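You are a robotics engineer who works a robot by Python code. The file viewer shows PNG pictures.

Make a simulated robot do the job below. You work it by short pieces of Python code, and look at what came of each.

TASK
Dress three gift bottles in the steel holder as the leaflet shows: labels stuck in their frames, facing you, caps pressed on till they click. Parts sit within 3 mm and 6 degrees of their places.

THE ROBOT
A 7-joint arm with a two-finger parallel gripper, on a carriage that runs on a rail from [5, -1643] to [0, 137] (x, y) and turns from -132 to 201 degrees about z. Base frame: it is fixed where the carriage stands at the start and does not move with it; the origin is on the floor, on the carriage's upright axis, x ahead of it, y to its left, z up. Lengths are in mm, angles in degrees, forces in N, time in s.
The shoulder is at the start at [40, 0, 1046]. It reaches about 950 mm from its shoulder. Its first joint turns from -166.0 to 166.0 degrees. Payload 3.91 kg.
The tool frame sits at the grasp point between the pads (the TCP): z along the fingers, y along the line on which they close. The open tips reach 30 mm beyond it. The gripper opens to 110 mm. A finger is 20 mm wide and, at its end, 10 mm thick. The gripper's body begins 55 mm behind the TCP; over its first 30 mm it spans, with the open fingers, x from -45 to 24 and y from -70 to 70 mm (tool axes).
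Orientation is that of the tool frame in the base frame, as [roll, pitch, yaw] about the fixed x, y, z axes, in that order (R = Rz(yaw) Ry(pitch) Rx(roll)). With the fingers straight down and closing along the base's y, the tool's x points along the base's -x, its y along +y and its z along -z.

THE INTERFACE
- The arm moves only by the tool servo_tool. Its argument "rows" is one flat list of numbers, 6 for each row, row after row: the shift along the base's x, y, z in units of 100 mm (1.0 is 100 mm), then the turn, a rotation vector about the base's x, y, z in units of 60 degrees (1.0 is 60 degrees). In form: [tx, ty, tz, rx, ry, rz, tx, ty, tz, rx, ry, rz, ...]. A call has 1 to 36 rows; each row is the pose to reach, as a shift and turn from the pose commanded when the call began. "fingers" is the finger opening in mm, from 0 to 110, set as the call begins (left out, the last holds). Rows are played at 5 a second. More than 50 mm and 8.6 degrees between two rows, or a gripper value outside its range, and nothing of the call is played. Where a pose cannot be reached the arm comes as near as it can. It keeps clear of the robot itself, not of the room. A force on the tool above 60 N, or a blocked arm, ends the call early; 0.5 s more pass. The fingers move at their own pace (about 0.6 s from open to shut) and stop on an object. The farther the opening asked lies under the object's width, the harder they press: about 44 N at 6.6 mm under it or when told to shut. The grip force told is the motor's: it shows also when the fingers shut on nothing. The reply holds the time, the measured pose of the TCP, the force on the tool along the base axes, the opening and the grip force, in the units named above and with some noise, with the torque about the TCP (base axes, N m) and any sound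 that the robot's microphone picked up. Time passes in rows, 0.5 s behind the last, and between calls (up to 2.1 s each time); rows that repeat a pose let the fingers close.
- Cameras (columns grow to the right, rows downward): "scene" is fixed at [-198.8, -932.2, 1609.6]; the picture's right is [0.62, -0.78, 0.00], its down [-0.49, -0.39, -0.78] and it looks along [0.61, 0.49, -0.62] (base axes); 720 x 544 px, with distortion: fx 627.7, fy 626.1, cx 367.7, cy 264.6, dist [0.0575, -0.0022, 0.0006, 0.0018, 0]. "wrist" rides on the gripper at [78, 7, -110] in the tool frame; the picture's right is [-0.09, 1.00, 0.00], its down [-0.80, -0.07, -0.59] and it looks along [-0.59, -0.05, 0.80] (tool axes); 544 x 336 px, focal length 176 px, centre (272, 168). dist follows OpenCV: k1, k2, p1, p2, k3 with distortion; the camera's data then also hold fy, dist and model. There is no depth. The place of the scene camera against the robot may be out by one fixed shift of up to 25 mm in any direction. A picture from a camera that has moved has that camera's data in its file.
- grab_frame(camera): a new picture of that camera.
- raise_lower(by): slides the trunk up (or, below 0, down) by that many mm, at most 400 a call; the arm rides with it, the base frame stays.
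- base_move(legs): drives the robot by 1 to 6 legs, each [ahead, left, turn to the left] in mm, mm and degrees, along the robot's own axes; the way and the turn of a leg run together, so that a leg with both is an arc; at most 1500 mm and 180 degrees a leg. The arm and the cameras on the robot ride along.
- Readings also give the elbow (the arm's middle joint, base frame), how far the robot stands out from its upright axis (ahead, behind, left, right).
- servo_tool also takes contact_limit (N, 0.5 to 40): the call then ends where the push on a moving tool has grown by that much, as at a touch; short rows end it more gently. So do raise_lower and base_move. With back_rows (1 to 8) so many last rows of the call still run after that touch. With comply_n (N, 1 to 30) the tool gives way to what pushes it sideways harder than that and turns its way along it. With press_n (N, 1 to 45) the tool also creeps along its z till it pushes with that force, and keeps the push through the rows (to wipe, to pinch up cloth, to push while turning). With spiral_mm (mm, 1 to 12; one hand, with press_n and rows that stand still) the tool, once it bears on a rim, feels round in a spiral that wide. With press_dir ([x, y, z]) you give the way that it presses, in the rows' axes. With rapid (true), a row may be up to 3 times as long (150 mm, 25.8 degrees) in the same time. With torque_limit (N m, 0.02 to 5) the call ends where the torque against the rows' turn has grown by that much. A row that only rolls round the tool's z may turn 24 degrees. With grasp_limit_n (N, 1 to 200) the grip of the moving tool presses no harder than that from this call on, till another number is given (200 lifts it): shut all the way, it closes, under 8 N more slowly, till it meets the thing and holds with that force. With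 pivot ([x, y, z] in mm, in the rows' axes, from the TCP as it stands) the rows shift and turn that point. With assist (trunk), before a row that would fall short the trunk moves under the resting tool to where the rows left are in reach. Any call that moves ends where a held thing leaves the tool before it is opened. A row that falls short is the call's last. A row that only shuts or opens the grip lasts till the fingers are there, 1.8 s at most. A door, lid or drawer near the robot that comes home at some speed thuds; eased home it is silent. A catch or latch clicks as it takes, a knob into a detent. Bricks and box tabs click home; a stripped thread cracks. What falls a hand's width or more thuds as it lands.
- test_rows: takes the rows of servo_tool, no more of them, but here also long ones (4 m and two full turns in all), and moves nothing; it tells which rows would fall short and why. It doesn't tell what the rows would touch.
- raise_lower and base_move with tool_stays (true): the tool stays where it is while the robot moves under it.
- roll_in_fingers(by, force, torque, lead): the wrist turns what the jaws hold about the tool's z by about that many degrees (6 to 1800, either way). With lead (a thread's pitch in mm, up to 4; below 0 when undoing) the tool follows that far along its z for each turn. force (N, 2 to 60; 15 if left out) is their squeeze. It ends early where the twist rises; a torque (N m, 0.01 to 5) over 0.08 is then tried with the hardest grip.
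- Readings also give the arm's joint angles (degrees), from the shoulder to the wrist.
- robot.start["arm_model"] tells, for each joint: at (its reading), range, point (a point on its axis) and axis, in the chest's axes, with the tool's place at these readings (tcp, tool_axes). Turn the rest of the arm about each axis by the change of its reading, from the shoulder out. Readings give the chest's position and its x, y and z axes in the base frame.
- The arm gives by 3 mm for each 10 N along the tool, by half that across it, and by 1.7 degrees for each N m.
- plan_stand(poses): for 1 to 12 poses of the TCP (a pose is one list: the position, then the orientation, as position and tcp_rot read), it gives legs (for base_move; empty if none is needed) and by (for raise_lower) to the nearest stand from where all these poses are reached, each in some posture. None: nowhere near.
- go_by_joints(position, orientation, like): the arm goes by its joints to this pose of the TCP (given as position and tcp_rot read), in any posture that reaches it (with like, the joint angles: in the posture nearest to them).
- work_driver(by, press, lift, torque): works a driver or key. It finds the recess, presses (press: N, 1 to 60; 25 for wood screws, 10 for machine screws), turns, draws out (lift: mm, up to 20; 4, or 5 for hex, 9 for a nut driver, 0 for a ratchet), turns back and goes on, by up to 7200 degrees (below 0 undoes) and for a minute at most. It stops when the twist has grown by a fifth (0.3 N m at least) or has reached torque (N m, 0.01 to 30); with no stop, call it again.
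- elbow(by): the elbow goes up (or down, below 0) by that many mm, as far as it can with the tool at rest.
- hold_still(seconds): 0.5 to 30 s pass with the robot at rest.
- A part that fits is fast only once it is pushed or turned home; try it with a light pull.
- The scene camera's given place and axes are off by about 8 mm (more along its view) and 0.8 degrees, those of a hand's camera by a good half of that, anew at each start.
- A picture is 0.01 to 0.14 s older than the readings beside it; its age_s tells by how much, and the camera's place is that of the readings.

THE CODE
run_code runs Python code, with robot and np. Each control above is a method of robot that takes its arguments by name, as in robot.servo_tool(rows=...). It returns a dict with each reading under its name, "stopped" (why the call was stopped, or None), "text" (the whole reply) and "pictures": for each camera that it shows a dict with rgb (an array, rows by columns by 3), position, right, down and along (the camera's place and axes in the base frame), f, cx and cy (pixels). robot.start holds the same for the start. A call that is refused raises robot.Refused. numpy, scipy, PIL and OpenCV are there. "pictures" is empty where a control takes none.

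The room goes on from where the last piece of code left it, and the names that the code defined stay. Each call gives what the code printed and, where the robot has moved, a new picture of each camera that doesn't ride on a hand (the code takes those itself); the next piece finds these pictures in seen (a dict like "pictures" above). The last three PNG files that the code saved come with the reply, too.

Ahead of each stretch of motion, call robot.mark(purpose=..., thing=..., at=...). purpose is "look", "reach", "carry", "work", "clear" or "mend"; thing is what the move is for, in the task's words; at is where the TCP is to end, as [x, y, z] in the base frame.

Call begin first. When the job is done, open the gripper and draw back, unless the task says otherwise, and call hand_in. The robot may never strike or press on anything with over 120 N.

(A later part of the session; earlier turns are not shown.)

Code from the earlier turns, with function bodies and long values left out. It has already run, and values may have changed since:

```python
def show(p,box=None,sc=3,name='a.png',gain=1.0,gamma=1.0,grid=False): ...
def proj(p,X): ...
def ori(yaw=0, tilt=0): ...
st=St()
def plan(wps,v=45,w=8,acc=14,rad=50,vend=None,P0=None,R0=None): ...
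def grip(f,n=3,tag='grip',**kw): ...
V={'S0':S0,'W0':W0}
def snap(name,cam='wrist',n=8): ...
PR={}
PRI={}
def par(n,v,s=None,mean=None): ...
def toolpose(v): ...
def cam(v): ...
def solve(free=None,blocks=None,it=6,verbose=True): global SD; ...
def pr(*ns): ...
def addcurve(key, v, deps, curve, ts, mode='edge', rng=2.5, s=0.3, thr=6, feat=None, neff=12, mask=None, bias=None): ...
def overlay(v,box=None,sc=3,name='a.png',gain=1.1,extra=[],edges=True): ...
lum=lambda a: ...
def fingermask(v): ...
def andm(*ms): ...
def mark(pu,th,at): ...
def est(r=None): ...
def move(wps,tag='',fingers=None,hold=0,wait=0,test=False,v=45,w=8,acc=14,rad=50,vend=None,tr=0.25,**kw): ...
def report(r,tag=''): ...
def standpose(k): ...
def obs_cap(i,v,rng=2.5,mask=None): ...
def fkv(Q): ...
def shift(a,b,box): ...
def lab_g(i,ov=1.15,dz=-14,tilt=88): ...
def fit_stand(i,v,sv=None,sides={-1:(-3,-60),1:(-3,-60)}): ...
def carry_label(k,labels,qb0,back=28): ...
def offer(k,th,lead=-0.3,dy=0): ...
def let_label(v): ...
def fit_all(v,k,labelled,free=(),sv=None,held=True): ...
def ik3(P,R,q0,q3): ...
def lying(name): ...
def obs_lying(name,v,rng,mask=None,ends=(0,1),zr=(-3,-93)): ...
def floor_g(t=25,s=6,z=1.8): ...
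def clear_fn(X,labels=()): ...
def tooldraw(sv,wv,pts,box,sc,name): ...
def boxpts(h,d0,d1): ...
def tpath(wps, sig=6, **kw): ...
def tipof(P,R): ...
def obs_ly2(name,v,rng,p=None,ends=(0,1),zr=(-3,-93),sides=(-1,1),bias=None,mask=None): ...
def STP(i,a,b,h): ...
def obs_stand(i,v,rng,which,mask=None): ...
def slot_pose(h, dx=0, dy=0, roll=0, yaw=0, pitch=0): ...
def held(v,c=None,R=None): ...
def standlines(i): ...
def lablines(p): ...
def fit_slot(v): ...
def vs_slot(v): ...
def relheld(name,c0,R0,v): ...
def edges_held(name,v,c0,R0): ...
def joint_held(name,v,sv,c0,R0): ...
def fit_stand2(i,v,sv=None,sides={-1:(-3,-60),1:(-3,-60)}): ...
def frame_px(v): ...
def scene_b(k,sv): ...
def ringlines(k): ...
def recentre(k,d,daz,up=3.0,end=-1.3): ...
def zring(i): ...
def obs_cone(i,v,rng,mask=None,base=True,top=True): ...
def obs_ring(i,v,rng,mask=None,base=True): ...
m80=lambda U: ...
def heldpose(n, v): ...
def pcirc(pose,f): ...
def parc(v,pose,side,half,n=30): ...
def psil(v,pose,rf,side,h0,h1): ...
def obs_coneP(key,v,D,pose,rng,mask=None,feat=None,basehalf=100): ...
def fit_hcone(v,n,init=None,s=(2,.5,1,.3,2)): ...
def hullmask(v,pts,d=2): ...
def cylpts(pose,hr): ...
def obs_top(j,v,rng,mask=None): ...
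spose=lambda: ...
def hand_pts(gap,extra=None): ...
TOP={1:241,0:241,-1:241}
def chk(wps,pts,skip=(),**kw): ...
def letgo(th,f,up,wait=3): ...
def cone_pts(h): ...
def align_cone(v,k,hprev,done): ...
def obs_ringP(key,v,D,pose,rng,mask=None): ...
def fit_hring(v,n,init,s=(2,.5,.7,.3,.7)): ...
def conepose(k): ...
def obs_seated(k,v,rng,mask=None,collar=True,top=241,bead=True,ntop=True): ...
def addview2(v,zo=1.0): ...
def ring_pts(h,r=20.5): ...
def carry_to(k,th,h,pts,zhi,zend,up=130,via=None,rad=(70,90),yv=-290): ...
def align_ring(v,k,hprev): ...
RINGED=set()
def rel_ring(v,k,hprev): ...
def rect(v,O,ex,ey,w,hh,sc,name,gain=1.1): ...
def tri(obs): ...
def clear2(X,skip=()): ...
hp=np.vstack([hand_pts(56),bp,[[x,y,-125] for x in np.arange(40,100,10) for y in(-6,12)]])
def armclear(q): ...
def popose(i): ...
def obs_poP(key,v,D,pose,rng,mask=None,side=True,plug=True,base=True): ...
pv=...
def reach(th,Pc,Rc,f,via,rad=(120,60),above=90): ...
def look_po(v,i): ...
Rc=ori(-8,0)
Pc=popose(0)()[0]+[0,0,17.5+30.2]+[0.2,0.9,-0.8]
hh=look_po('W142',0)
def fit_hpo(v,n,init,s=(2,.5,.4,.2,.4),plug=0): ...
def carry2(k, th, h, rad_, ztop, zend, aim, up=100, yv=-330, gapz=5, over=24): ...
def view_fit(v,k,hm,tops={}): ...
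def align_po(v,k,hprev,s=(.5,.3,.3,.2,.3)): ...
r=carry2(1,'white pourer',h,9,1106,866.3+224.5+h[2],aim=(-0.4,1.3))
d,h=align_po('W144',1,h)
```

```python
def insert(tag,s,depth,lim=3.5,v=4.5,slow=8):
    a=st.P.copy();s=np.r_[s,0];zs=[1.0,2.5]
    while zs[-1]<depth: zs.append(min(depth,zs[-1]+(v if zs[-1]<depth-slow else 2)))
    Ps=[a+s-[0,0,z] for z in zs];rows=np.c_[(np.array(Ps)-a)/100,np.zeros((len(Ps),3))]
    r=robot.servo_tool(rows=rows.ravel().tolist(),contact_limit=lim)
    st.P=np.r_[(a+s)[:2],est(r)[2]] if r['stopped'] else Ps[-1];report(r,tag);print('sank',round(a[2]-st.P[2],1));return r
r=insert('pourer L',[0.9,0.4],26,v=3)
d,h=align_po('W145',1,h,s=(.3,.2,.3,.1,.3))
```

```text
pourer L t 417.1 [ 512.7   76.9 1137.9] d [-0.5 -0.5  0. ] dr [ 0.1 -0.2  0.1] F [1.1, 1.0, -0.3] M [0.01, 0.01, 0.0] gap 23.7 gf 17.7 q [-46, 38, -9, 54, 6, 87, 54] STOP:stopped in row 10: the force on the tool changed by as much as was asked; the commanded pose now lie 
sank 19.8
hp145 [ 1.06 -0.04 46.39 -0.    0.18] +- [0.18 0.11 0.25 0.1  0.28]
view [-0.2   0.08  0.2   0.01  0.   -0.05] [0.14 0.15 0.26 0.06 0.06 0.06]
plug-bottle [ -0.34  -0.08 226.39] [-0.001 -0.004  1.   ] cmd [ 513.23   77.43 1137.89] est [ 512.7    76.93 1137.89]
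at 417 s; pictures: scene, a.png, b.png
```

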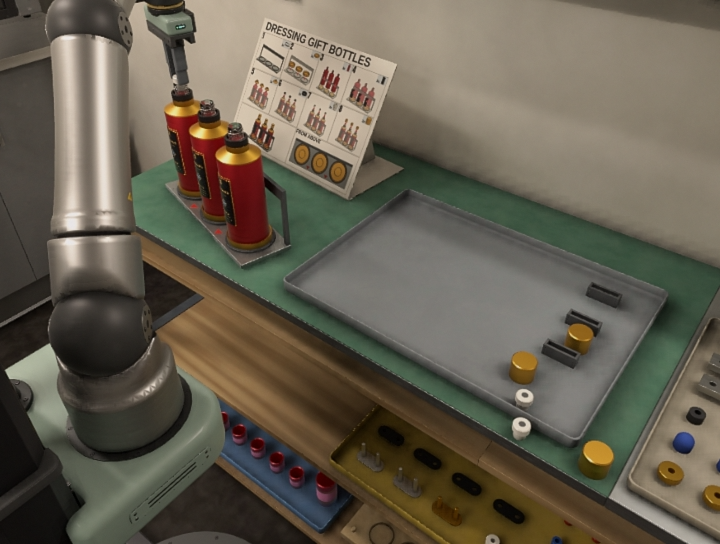

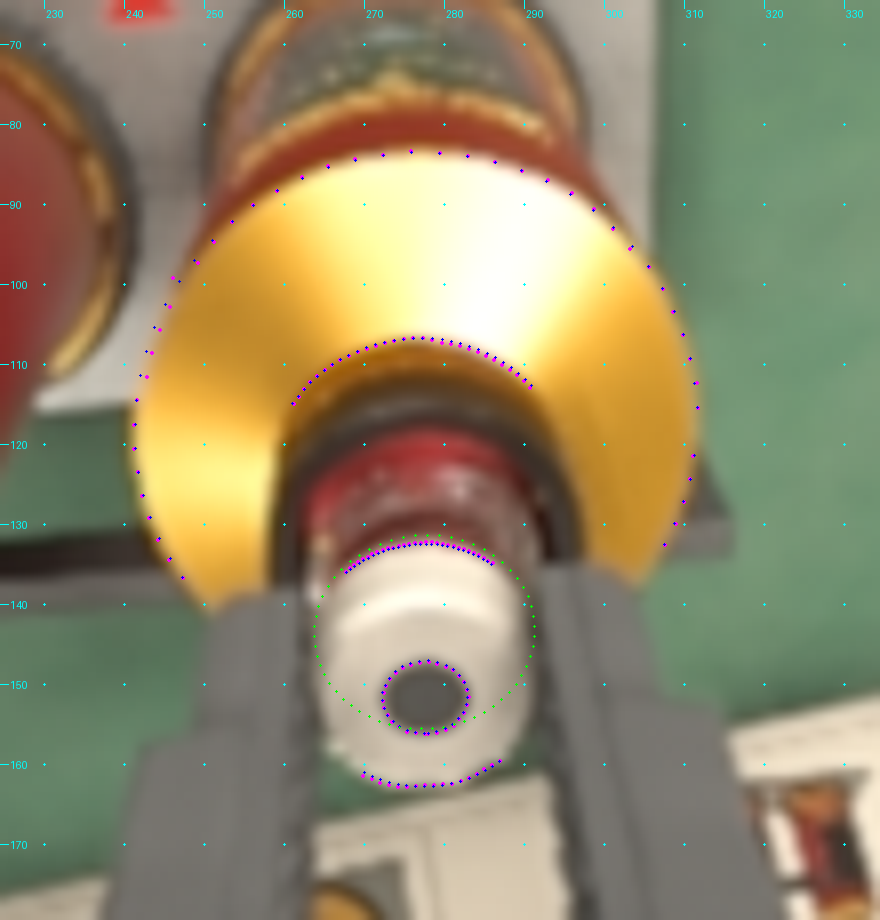

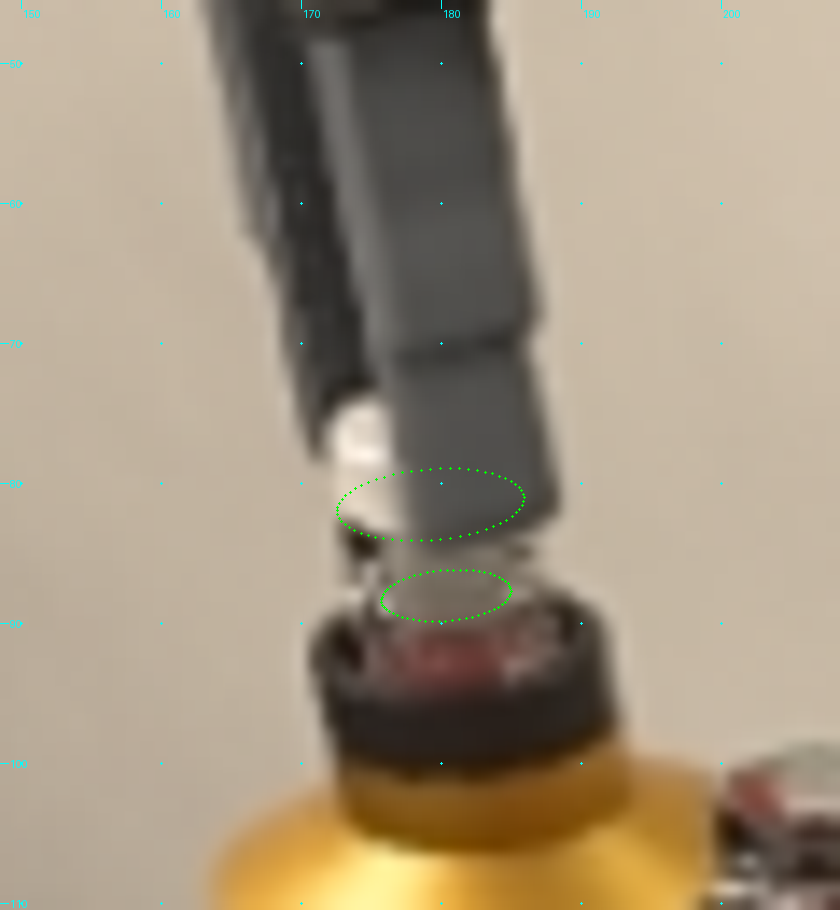

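```python
mark('work','white pourer',st.P-[0,0,1])
z0=est()[2]
r=robot.servo_tool(rows=[0.]*6*4,press_n=10.);report(r,'press');print(r['text'][-300:])
snap('W146');addview2('W146');print(shift('W145','W146',(245,75,310,112)),shift('W145','W146',(268,143,288,160)))
```

```text
press t 418.0 [ 513.3   76.5 1137.6] d [ 0.1 -1.  -0.3] dr [ 0.1 -0.2 -0. ] F [-0.8, -1.3, 10.2] M [-0.04, 0.08, 0.0] gap 23.7 gf 17.8 q [-46, 38, -9, 54, 6, 87, 54]  ['mean force: [-0.87, -0.56, 8.68]']
ow a turn about the tool's z of: [130.0, -240.0]
trunk travel left (down, up): [-491.0, 99.0]
robot x, y, heading: [-1.2, -336.2, -0.2]
stands out: [565.0, 209.0, 685.0, 1516.0]
chest position: [0.5, -338.1, 1045.6]
chest axes: [[1.0, -0.0007, 0.0005], [0.0007, 1.0, 0.0004], [-0.0005, -0.0004, 1.0]]
[-0.18 -0.1 ] [0.05 0.02]
at 418 s; pictures: scene
```

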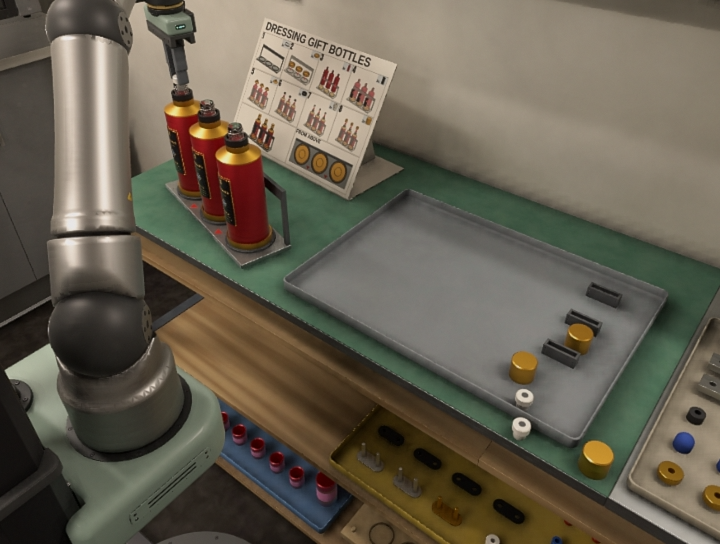

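```python
def letgo2(th,f,up,load):
    # after a press: the command lies 'load' mm under the tool
    z=est()[2];st.P=np.r_[st.P[:2],z-load];P=np.r_[st.P[:2],z+up];mark('clear',th,P)
    a=st.P.copy();st.P=np.r_[a[:2],z];rows,_,_=plan([P],v=30);st.P=a
    rows[:,2]+=load/100;rows=np.vstack([[[0,0,load*.9/100,0,0,0]]*3,rows])
    r=robot.servo_tool(rows=rows.ravel().tolist(),fingers=float(f));assert not r['stopped'];st.P=P;report(r,'clear');st.P[2]=est()[2]-0.2;return r
r=letgo2('white pourer',42,34,3.4)
TOP[1]=253
snap('W147');addview2('W147');snap('S147','scene');show(V['S147'],(145,60,275,180),8,'b.png')
Rc=ori(-8,0);Pc=popose(1)()[0]+[0,0,17.8+30.2]+[-0.2,0.9,-0.3]
r=reach('white pourer',Pc,Rc,42,(470,-300,1168),rad=(150,60))
hh=look_po('W148',1);show(V['W148'],None,2,'c.png')
```

```text
clear t 419.7 [ 511.9   78.4 1170.4] d [-1.4  1.  -1.2] dr [ 0.1 -0.2 -0. ] F [-0.1, -0.8, 0.4] M [0.01, -0.01, 0.01] gap 41.6 gf 0.1 q [-45, 39, -9, 48, 6, 93, 55]  
26 rows {'b-1': (np.float64(32.0), [492.0, -110.0, 1169.0]), 'b0': (np.float64(32.0), [494.0, -88.0, 1169.0]), 'b1': (np.float64(21.0), [507.0, 20.0, 1170.0]), 'rail': (np.float64(141.0), [471.0, -285.0, 1157.0]), 'leaf': (np.float64(279.0), [442.0, -526.0, 1082.0])}
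at white pourer t 425.2 [ 413.  -756.9  902.6] d [ 0.5  1.9 -0.4] dr [ 0.   0.1 -0.3] F [0.1, 1.1, -0.2] M [-0.01, -0.02, 0.03] gap 41.6 gf 0.1 q [28, 42, -29, 93, 24, 51, -58]  
[-0.37 -0.36 -0.16 -0.   -0.   -0.  ]
pourer in tool [-0.55 -1.08 48.11]
at 425 s; pictures: scene, b.png, a.png, c.png
```

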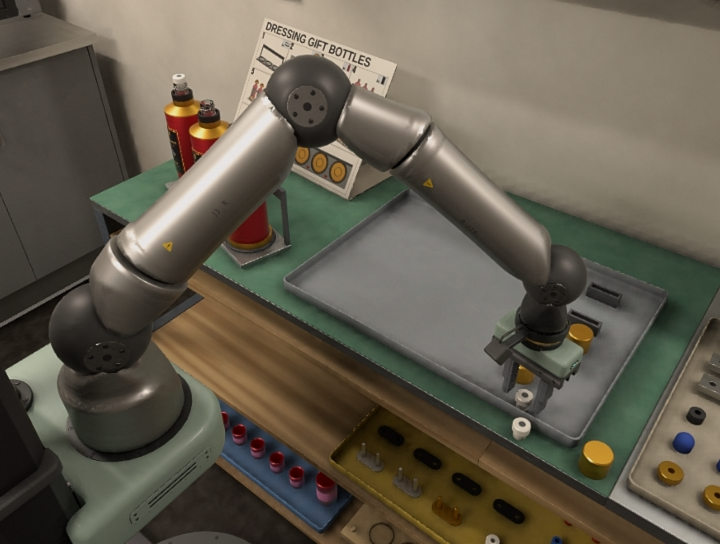

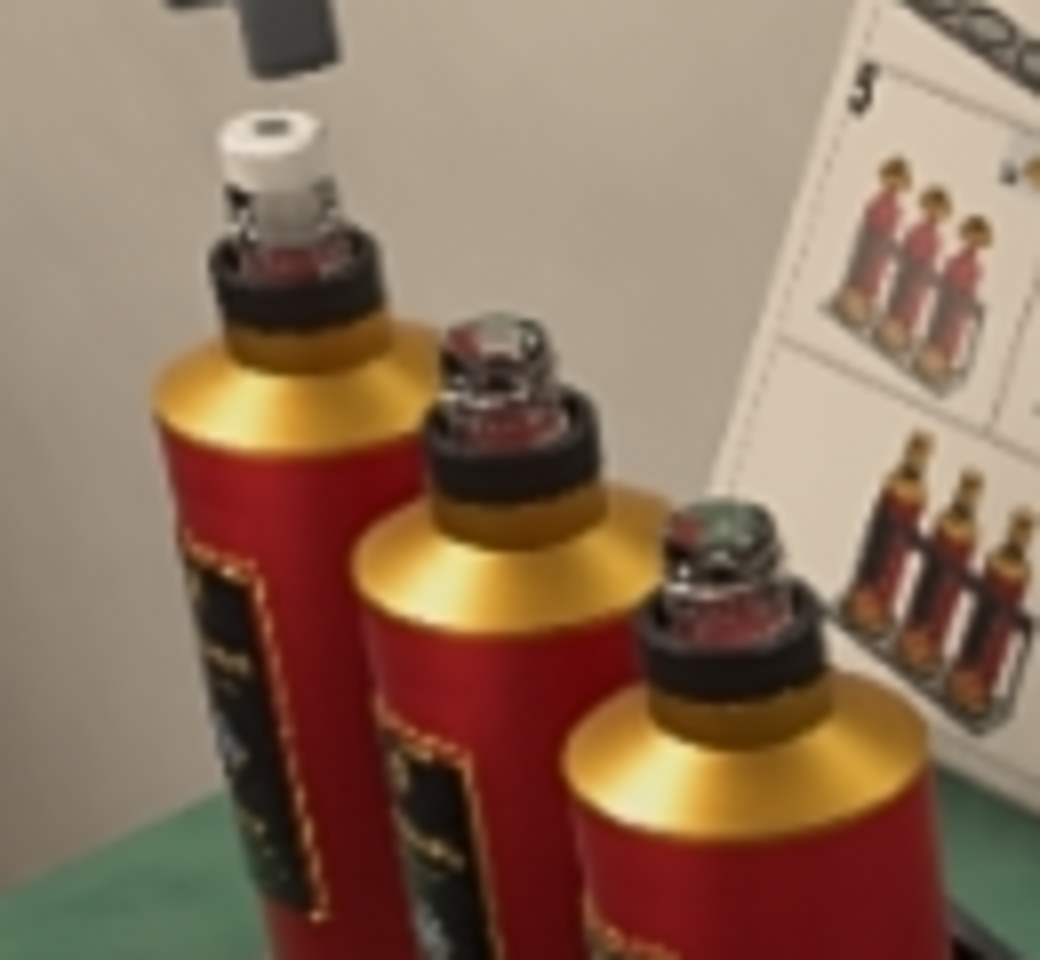

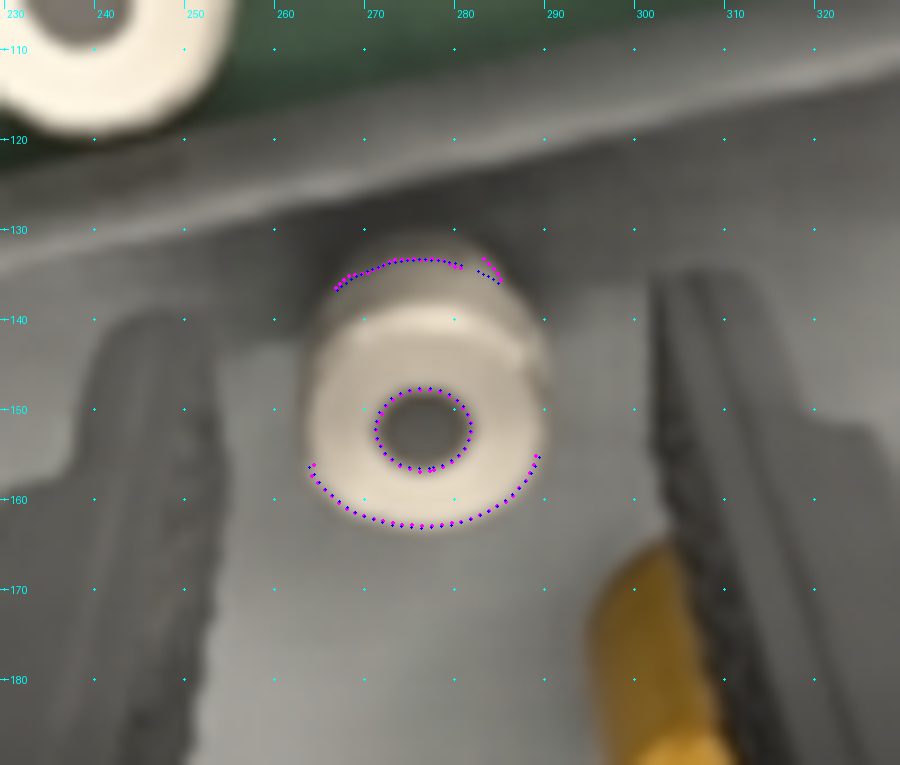

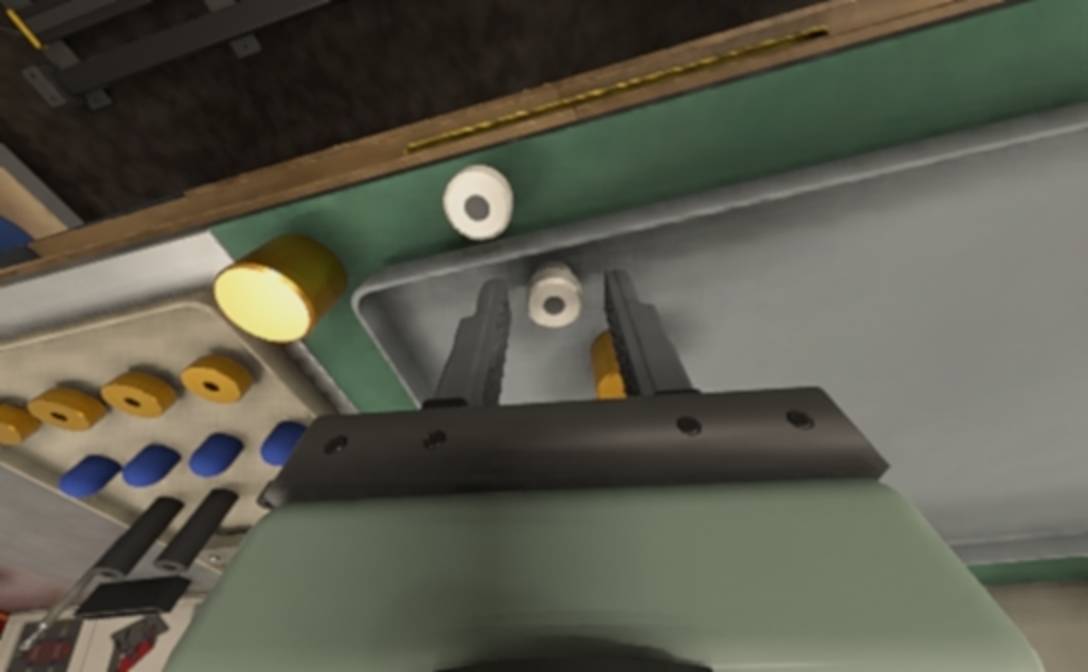

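```python
r=grip(0,5,grasp_limit_n=20);assert 22<r['finger_gap']<27
snap('W149');addview2('W149');fit_hpo('W149','hp149',[hh[0],0,hh[2],0,0]);h=PR['hp149']
r=carry2(0,'white pourer',h,9,1106,866.3+226+h[2],aim=(0.0,1.2),up=90)
d,h=align_po('W150',0,h)
```

```text
grip t 427.4 [ 412.1 -757.   902.2] d [-0.6  1.3 -0.7] dr [-0.  -0.  -0.2] F [0.6, -0.1, -0.1] M [0.03, -0.01, 0.0] gap 23.7 gf 16.4 q [29, 42, -29, 93, 24, 51, -58]  ['mean force: [0.17, -0.07, 0.04]']
hp149 [-0.44  0.05 48.05 -0.    0.16] +- [0.28 0.15 0.36 0.2  0.38]
24 rows {'b-1': (np.float64(25.0), [473.0, -124.0, 1180.0]), 'b1': (np.float64(56.0), [482.0, -34.0, 1159.0]), 'rail': (np.float64(128.0), [482.0, -34.0, 1159.0]), 'leaf': (np.float64(289.0), [434.0, -539.0, 1091.0])}
over 0 t 432.5 [ 481.6  -34.2 1158.8] d [-0.1 -0.4 -0.2] dr [ 0.2  0.2 -0. ] F [-0.5, 0.4, 0.1] M [-0.01, 0.0, -0.01] gap 23.7 gf 16.4 q [-40, 21, -8, 78, 3, 80, 48]  
hp150 [-0.6   0.04 47.86 -0.    0.13] +- [0.21 0.14 0.27 0.19 0.29]
view [-0.13  0.47  0.41  0.01  0.   -0.09] [0.14 0.15 0.18 0.06 0.06 0.04]
plug-bottle [ -0.39   0.02 246.07] [ 0.005 -0.003  1.   ] cmd [ 481.61  -33.85 1159.  ] est [ 481.56  -34.17 1158.83]
at 433 s; pictures: scene, a.png, b.png
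```

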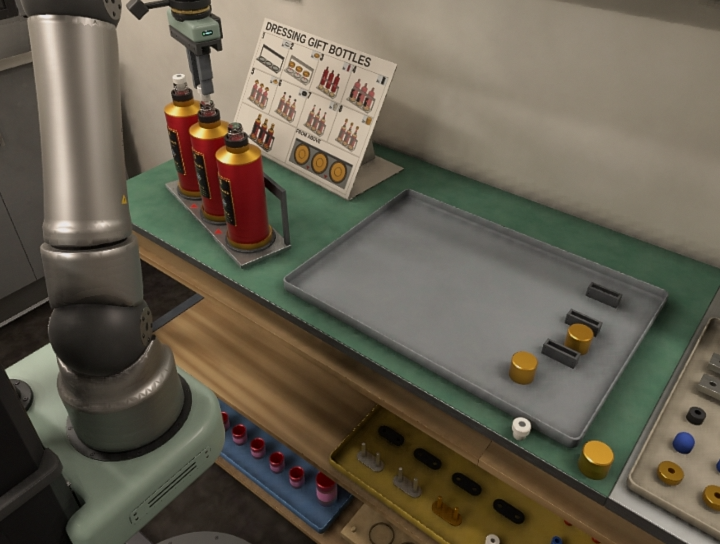

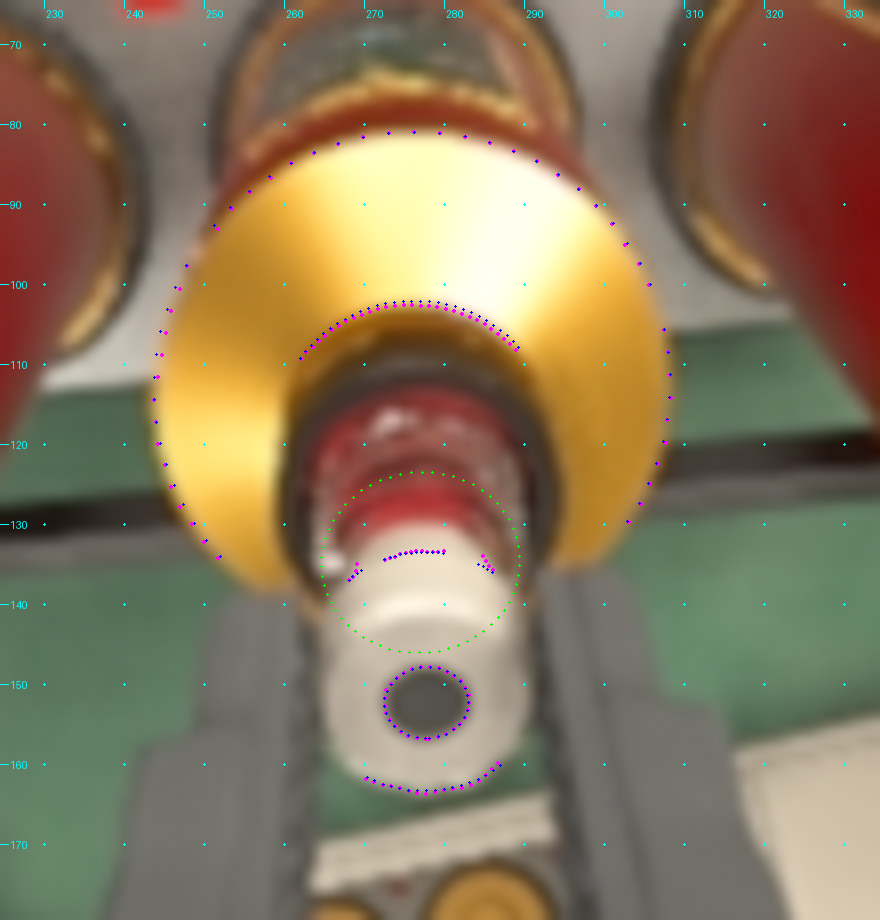

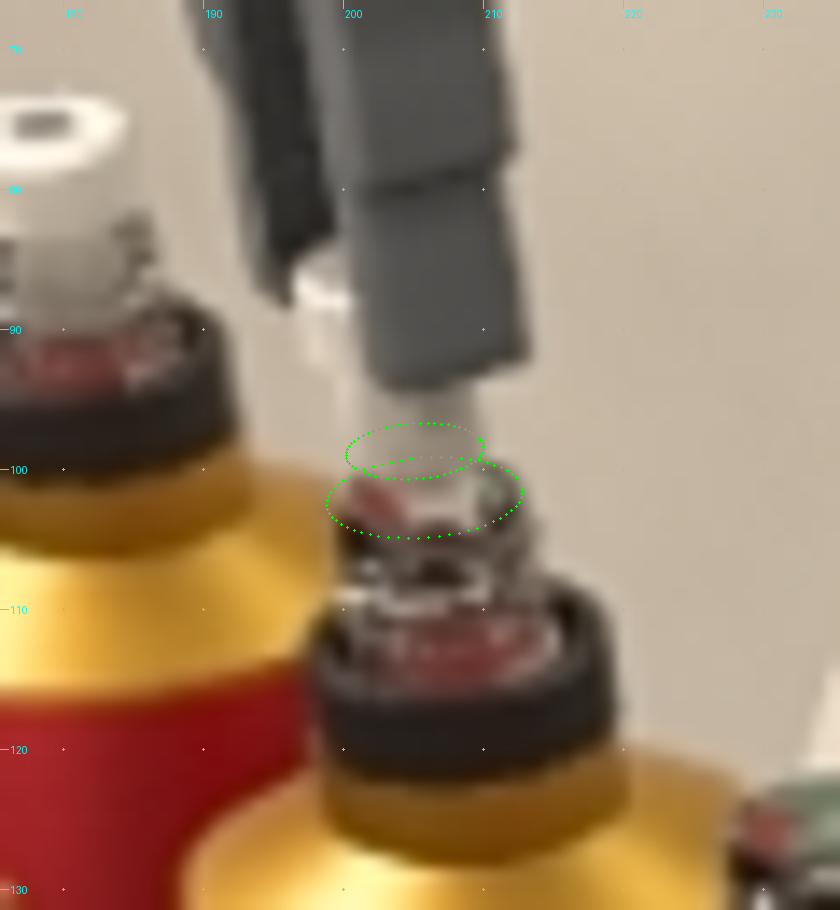

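```python
r=insert('pourer M',[0.1,0.1],26,v=3,lim=5)
d,h=align_po('W151',0,h,s=(.3,.2,.3,.1,.3))
```

```text
pourer M t 435.1 [ 481.9  -35.  1139. ] d [ 0.2 -1.2  0. ] dr [ 0.1  0.  -0. ] F [-0.8, -0.4, 1.3] M [0.02, -0.03, 0.01] gap 23.7 gf 16.8 q [-40, 22, -8, 81, 3, 77, 48] STOP:stopped in row 11: the force on the tool changed by as much as was asked; the commanded pose now lie 
sank 20.0
hp151 [-0.47  0.04 47.77  0.    0.09] +- [0.18 0.11 0.25 0.1  0.28]
view [-0.16  0.84  0.43  0.01  0.01 -0.1 ] [0.12 0.13 0.16 0.05 0.06 0.04]
plug-bottle [ -0.12  -0.41 226.37] [ 0.003 -0.003  1.   ] cmd [ 481.71  -33.75 1139.03] est [ 481.9   -34.99 1139.03]
at 435 s; pictures: scene, a.png, b.png
```

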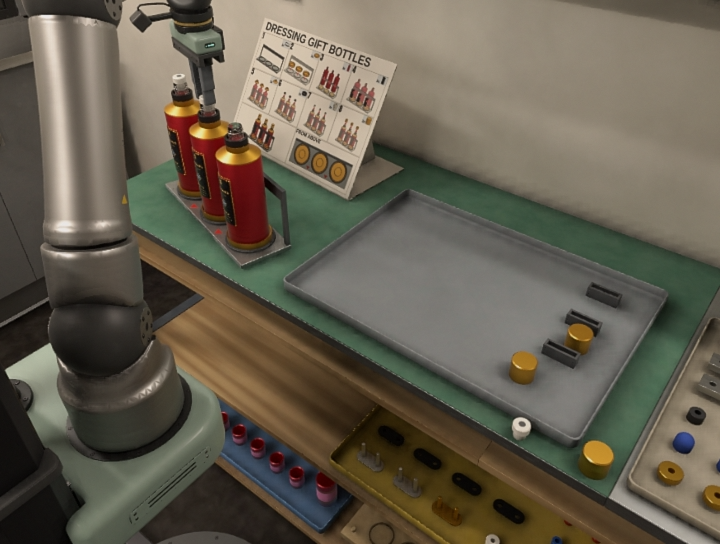

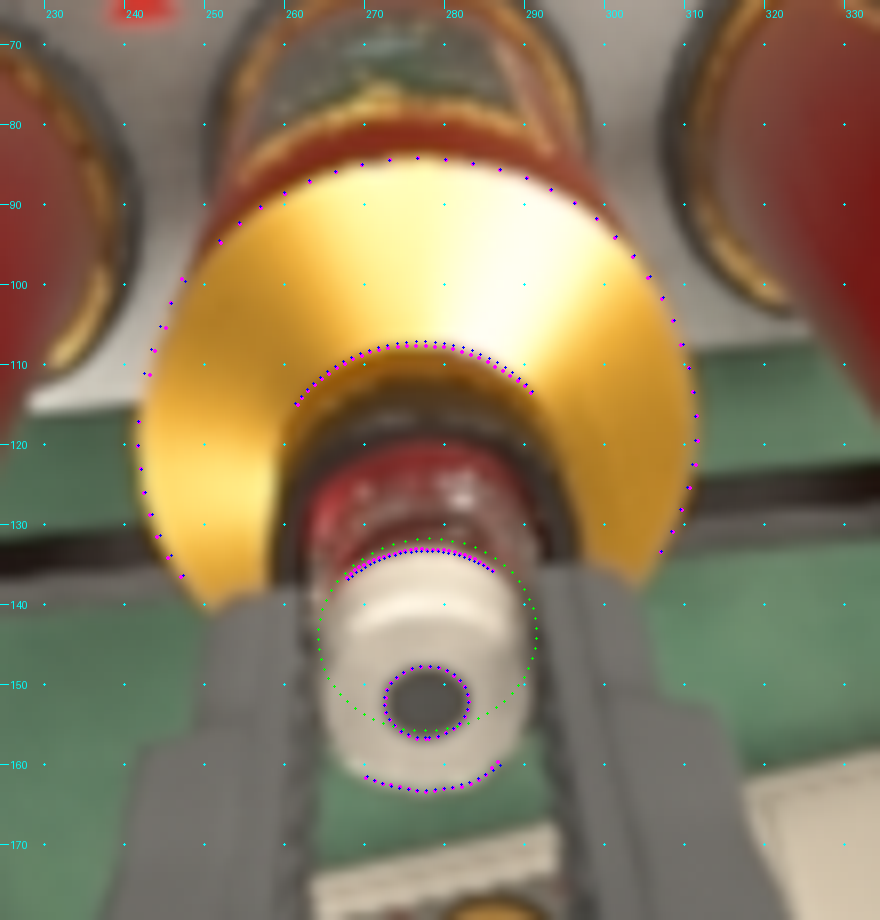

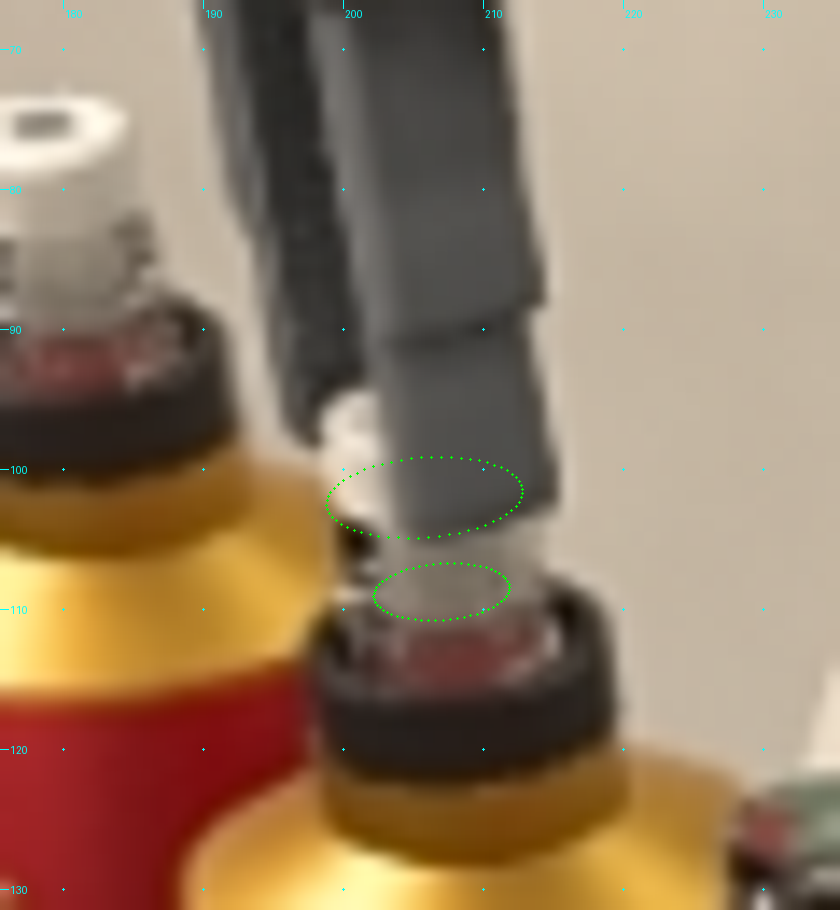

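```python
for rng in(3,1.5):
    obs_poP('po2','W148',['po2','ztray','ztab'],popose(2),rng,side=0,plug=0)
    for i in(0,2): obs_cap(i,'W148',rng)
    solve(free=['po2','v_W148'],verbose=False)
pr('po2')
letgo('white pourer',42,32)
TOP[0]=253
snap('W152');addview2('W152');snap('S152','scene');show(V['S152'],(145,60,275,180),8,'b.png')
Rc=ori(-8,0);Pc=popose(2)()[0]+[0,0,17.8+30.2]+[0.1,0.4,-0.5]
r=reach('white pourer',Pc,Rc,42,(445,-320,1168),rad=(150,60))
hh=look_po('W153',2);show(V['W153'],None,2,'c.png')
```

```text
po2 [ 366.38 -778.85] +- [0.08 0.08]
clear t 437.0 [ 481.   -35.3 1170. ] d [-0.7 -1.6 -1.1] dr [ 0.1  0.1 -0. ] F [0.2, 0.6, -0.2] M [-0.01, 0.02, -0.01] gap 41.5 gf 0.0 q [-40, 21, -8, 77, 3, 82, 48]  
24 rows {'b-1': (np.float64(31.0), [459.0, -208.0, 1168.0]), 'b0': (np.float64(21.0), [474.0, -91.0, 1170.0]), 'b1': (np.float64(60.0), [482.0, -34.0, 1171.0]), 'rail': (np.float64(145.0), [449.0, -284.0, 1160.0]), 'leaf': (np.float64(307.0), [405.0, -553.0, 1077.0])}
at white pourer t 442.1 [ 366.4 -780.7  898.2] d [-0.1 -2.2 -1.1] dr [ 0.1 -0.1  0.2] F [-1.1, 0.3, 1.2] M [-0.01, -0.02, 0.02] gap 41.5 gf 0.2 q [32, 42, -31, 96, 27, 50, -66]  
[ 0.2   1.23 -0.27 -0.    0.   -0.  ]
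pourer in tool [ 0.31  1.78 47.15]
at 442 s; pictures: scene, b.png, a.png, c.png
```

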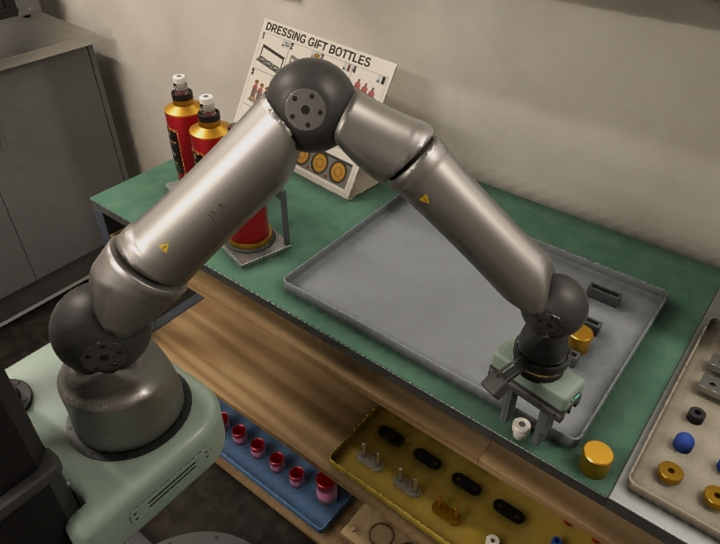

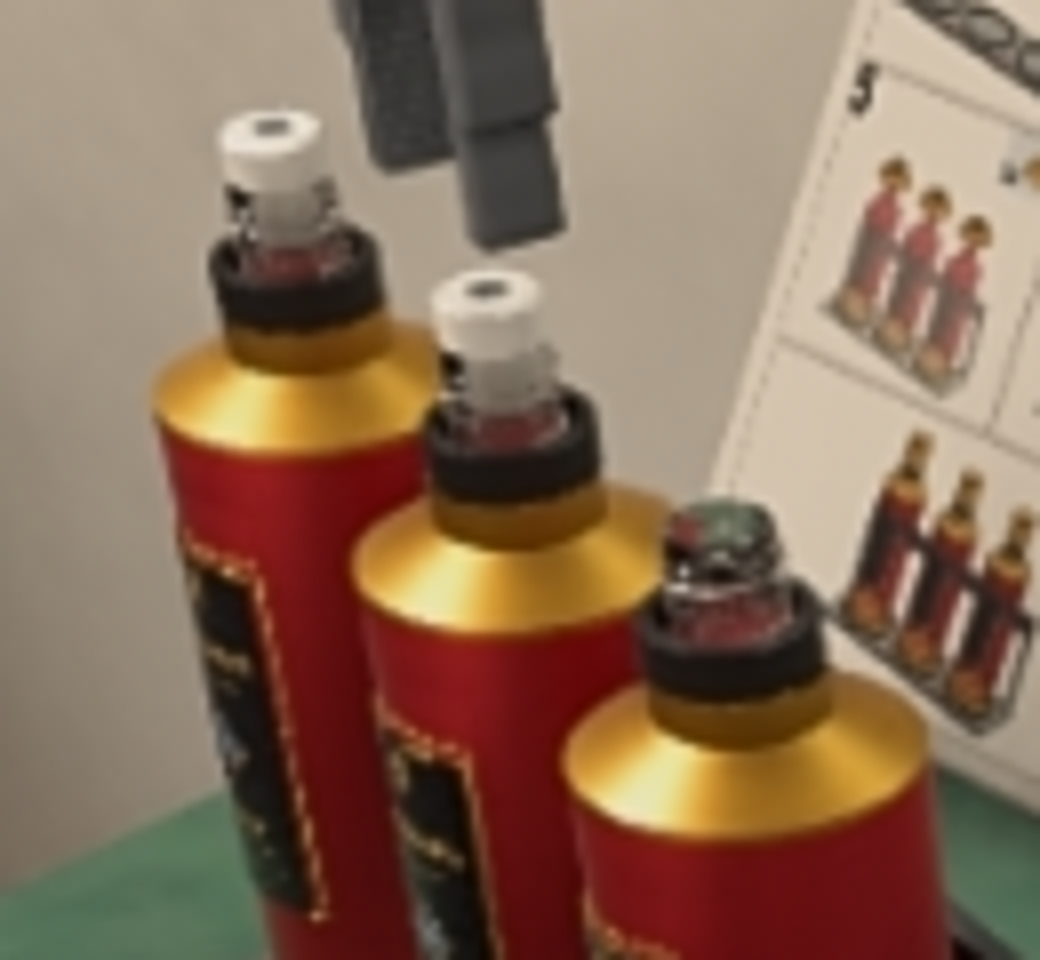

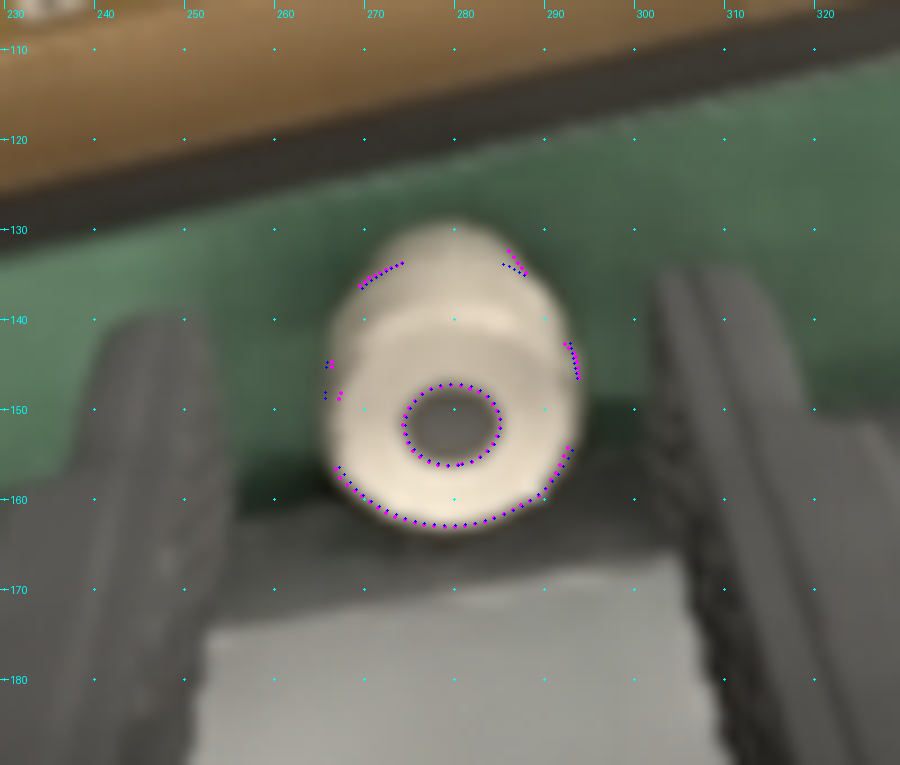

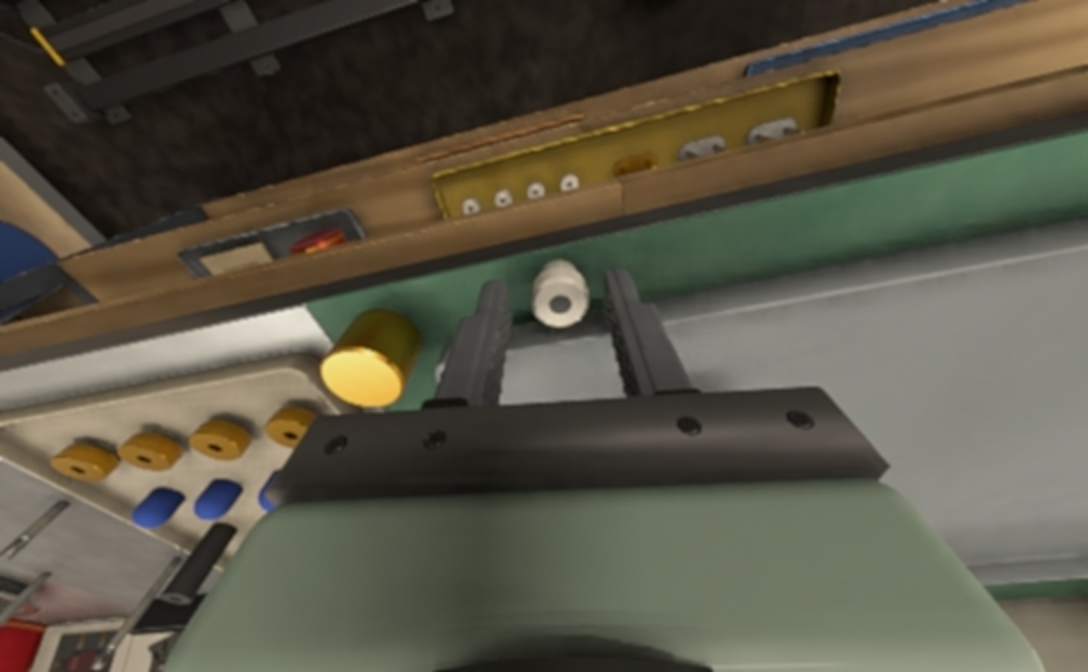

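```python
s=st.R[:,1]*1.4
r=robot.servo_tool(rows=(list(s/100)+[0,0,0])*5,fingers=0.,grasp_limit_n=20);st.P=st.P+s;report(r,'grip');assert 22<r['finger_gap']<27
snap('W154');addview2('W154');fit_hpo('W154','hp154',[hh[0],0,hh[2],0,0]);h=PR['hp154']
r=carry2(-1,'white pourer',h,9,1106,866.3+226+h[2],aim=(0.1,0.9),up=90,yv=-360)
d,h=align_po('W155',-1,h)
```

```text
grip t 443.6 [ 366.4 -779.   898.6] d [-0.2 -1.4 -0.4] dr [ 0.1 -0.1  0.2] F [-0.4, -0.9, 0.5] M [0.01, -0.02, 0.01] gap 23.7 gf 17.1 q [32, 42, -31, 96, 26, 50, -66]  ['mean force: [0.18, 0.07, -0.27]']
hp154 [ 1.22  0.02 47.03  0.01  0.07] +- [0.28 0.14 0.36 0.2  0.38]
22 rows {'b0': (np.float64(57.0), [450.0, -145.0, 1158.0]), 'b1': (np.float64(166.0), [450.0, -145.0, 1158.0]), 'rail': (np.float64(128.0), [450.0, -145.0, 1158.0]), 'leaf': (np.float64(319.0), [395.0, -564.0, 1088.0])}
over -1 t 448.5 [ 450.6 -144.3 1156.6] d [ 0.2  0.7 -1.5] dr [-0.3 -0.1 -0.2] F [-0.8, -0.1, 0.5] M [0.0, 0.0, -0.03] gap 23.6 gf 17.1 q [-29, 9, -4, 96, 0, 75, 41]  
hp155 [ 1.22  0.03 46.97  0.01  0.12] +- [0.21 0.13 0.27 0.19 0.29]
view [-0.37  0.73  0.39  0.02 -0.   -0.03] [0.16 0.16 0.27 0.06 0.06 0.06]
plug-bottle [ -0.16   0.75 244.67] [0.    0.005 1.   ] cmd [ 450.49 -144.8  1157.66] est [ 450.64 -144.3  1156.56]
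at 448 s; pictures: scene, a.png, b.png
```

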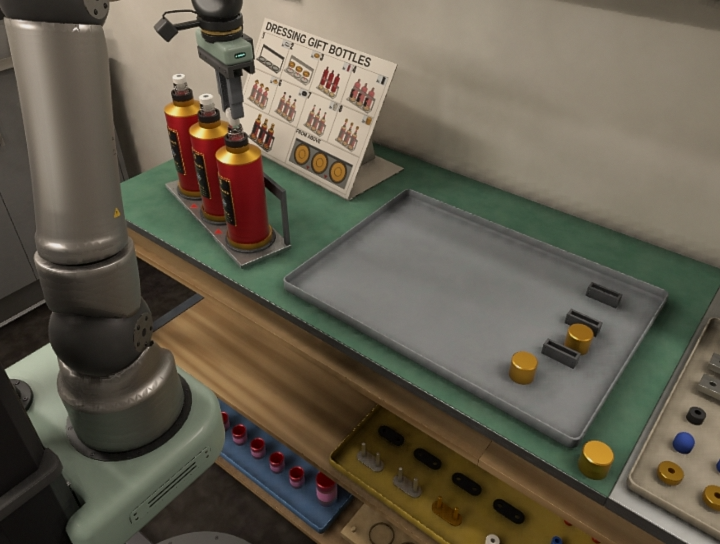

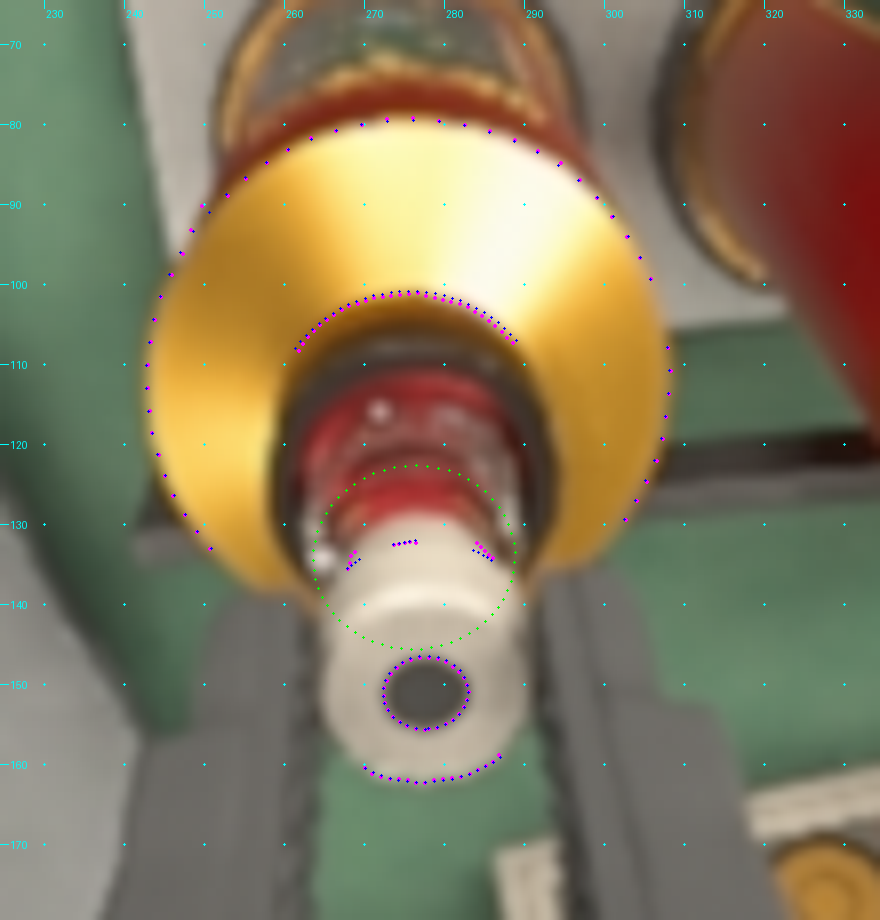

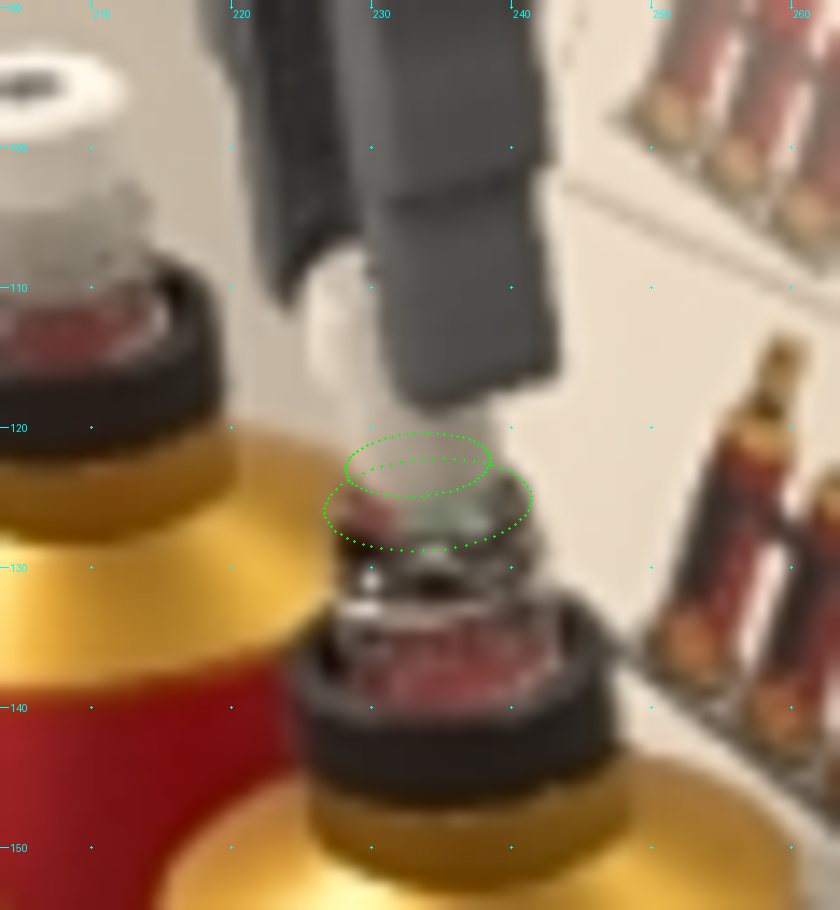

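```python
r=insert('pourer R',[-0.1,-0.45],25,v=3,lim=5)
d,h=align_po('W156',-1,h,s=(.3,.2,.3,.1,.3))
```

```text
pourer R t 451.0 [ 450.5 -145.6 1139.8] d [ 0.1 -0.4  0. ] dr [-0.2  0.  -0.2] F [0.2, 0.7, 0.7] M [0.04, 0.0, 0.02] gap 23.6 gf 17.0 q [-33, 9, -9, 98, 1, 73, 40] STOP:stopped in row 10: the force on the tool changed by as much as was asked; the commanded pose now lie 
sank 17.8
hp156 [ 1.25  0.01 46.93  0.02  0.16] +- [0.18 0.11 0.25 0.1  0.28]
view [-0.65  1.12 -0.12  0.01 -0.   -0.04] [0.15 0.14 0.25 0.06 0.06 0.06]
plug-bottle [ -0.73  -0.17 227.47] [0.003 0.005 1.   ] cmd [ 450.39 -145.25 1139.83] est [ 450.48 -145.61 1139.83]
at 451 s; pictures: scene, a.png, b.png
```

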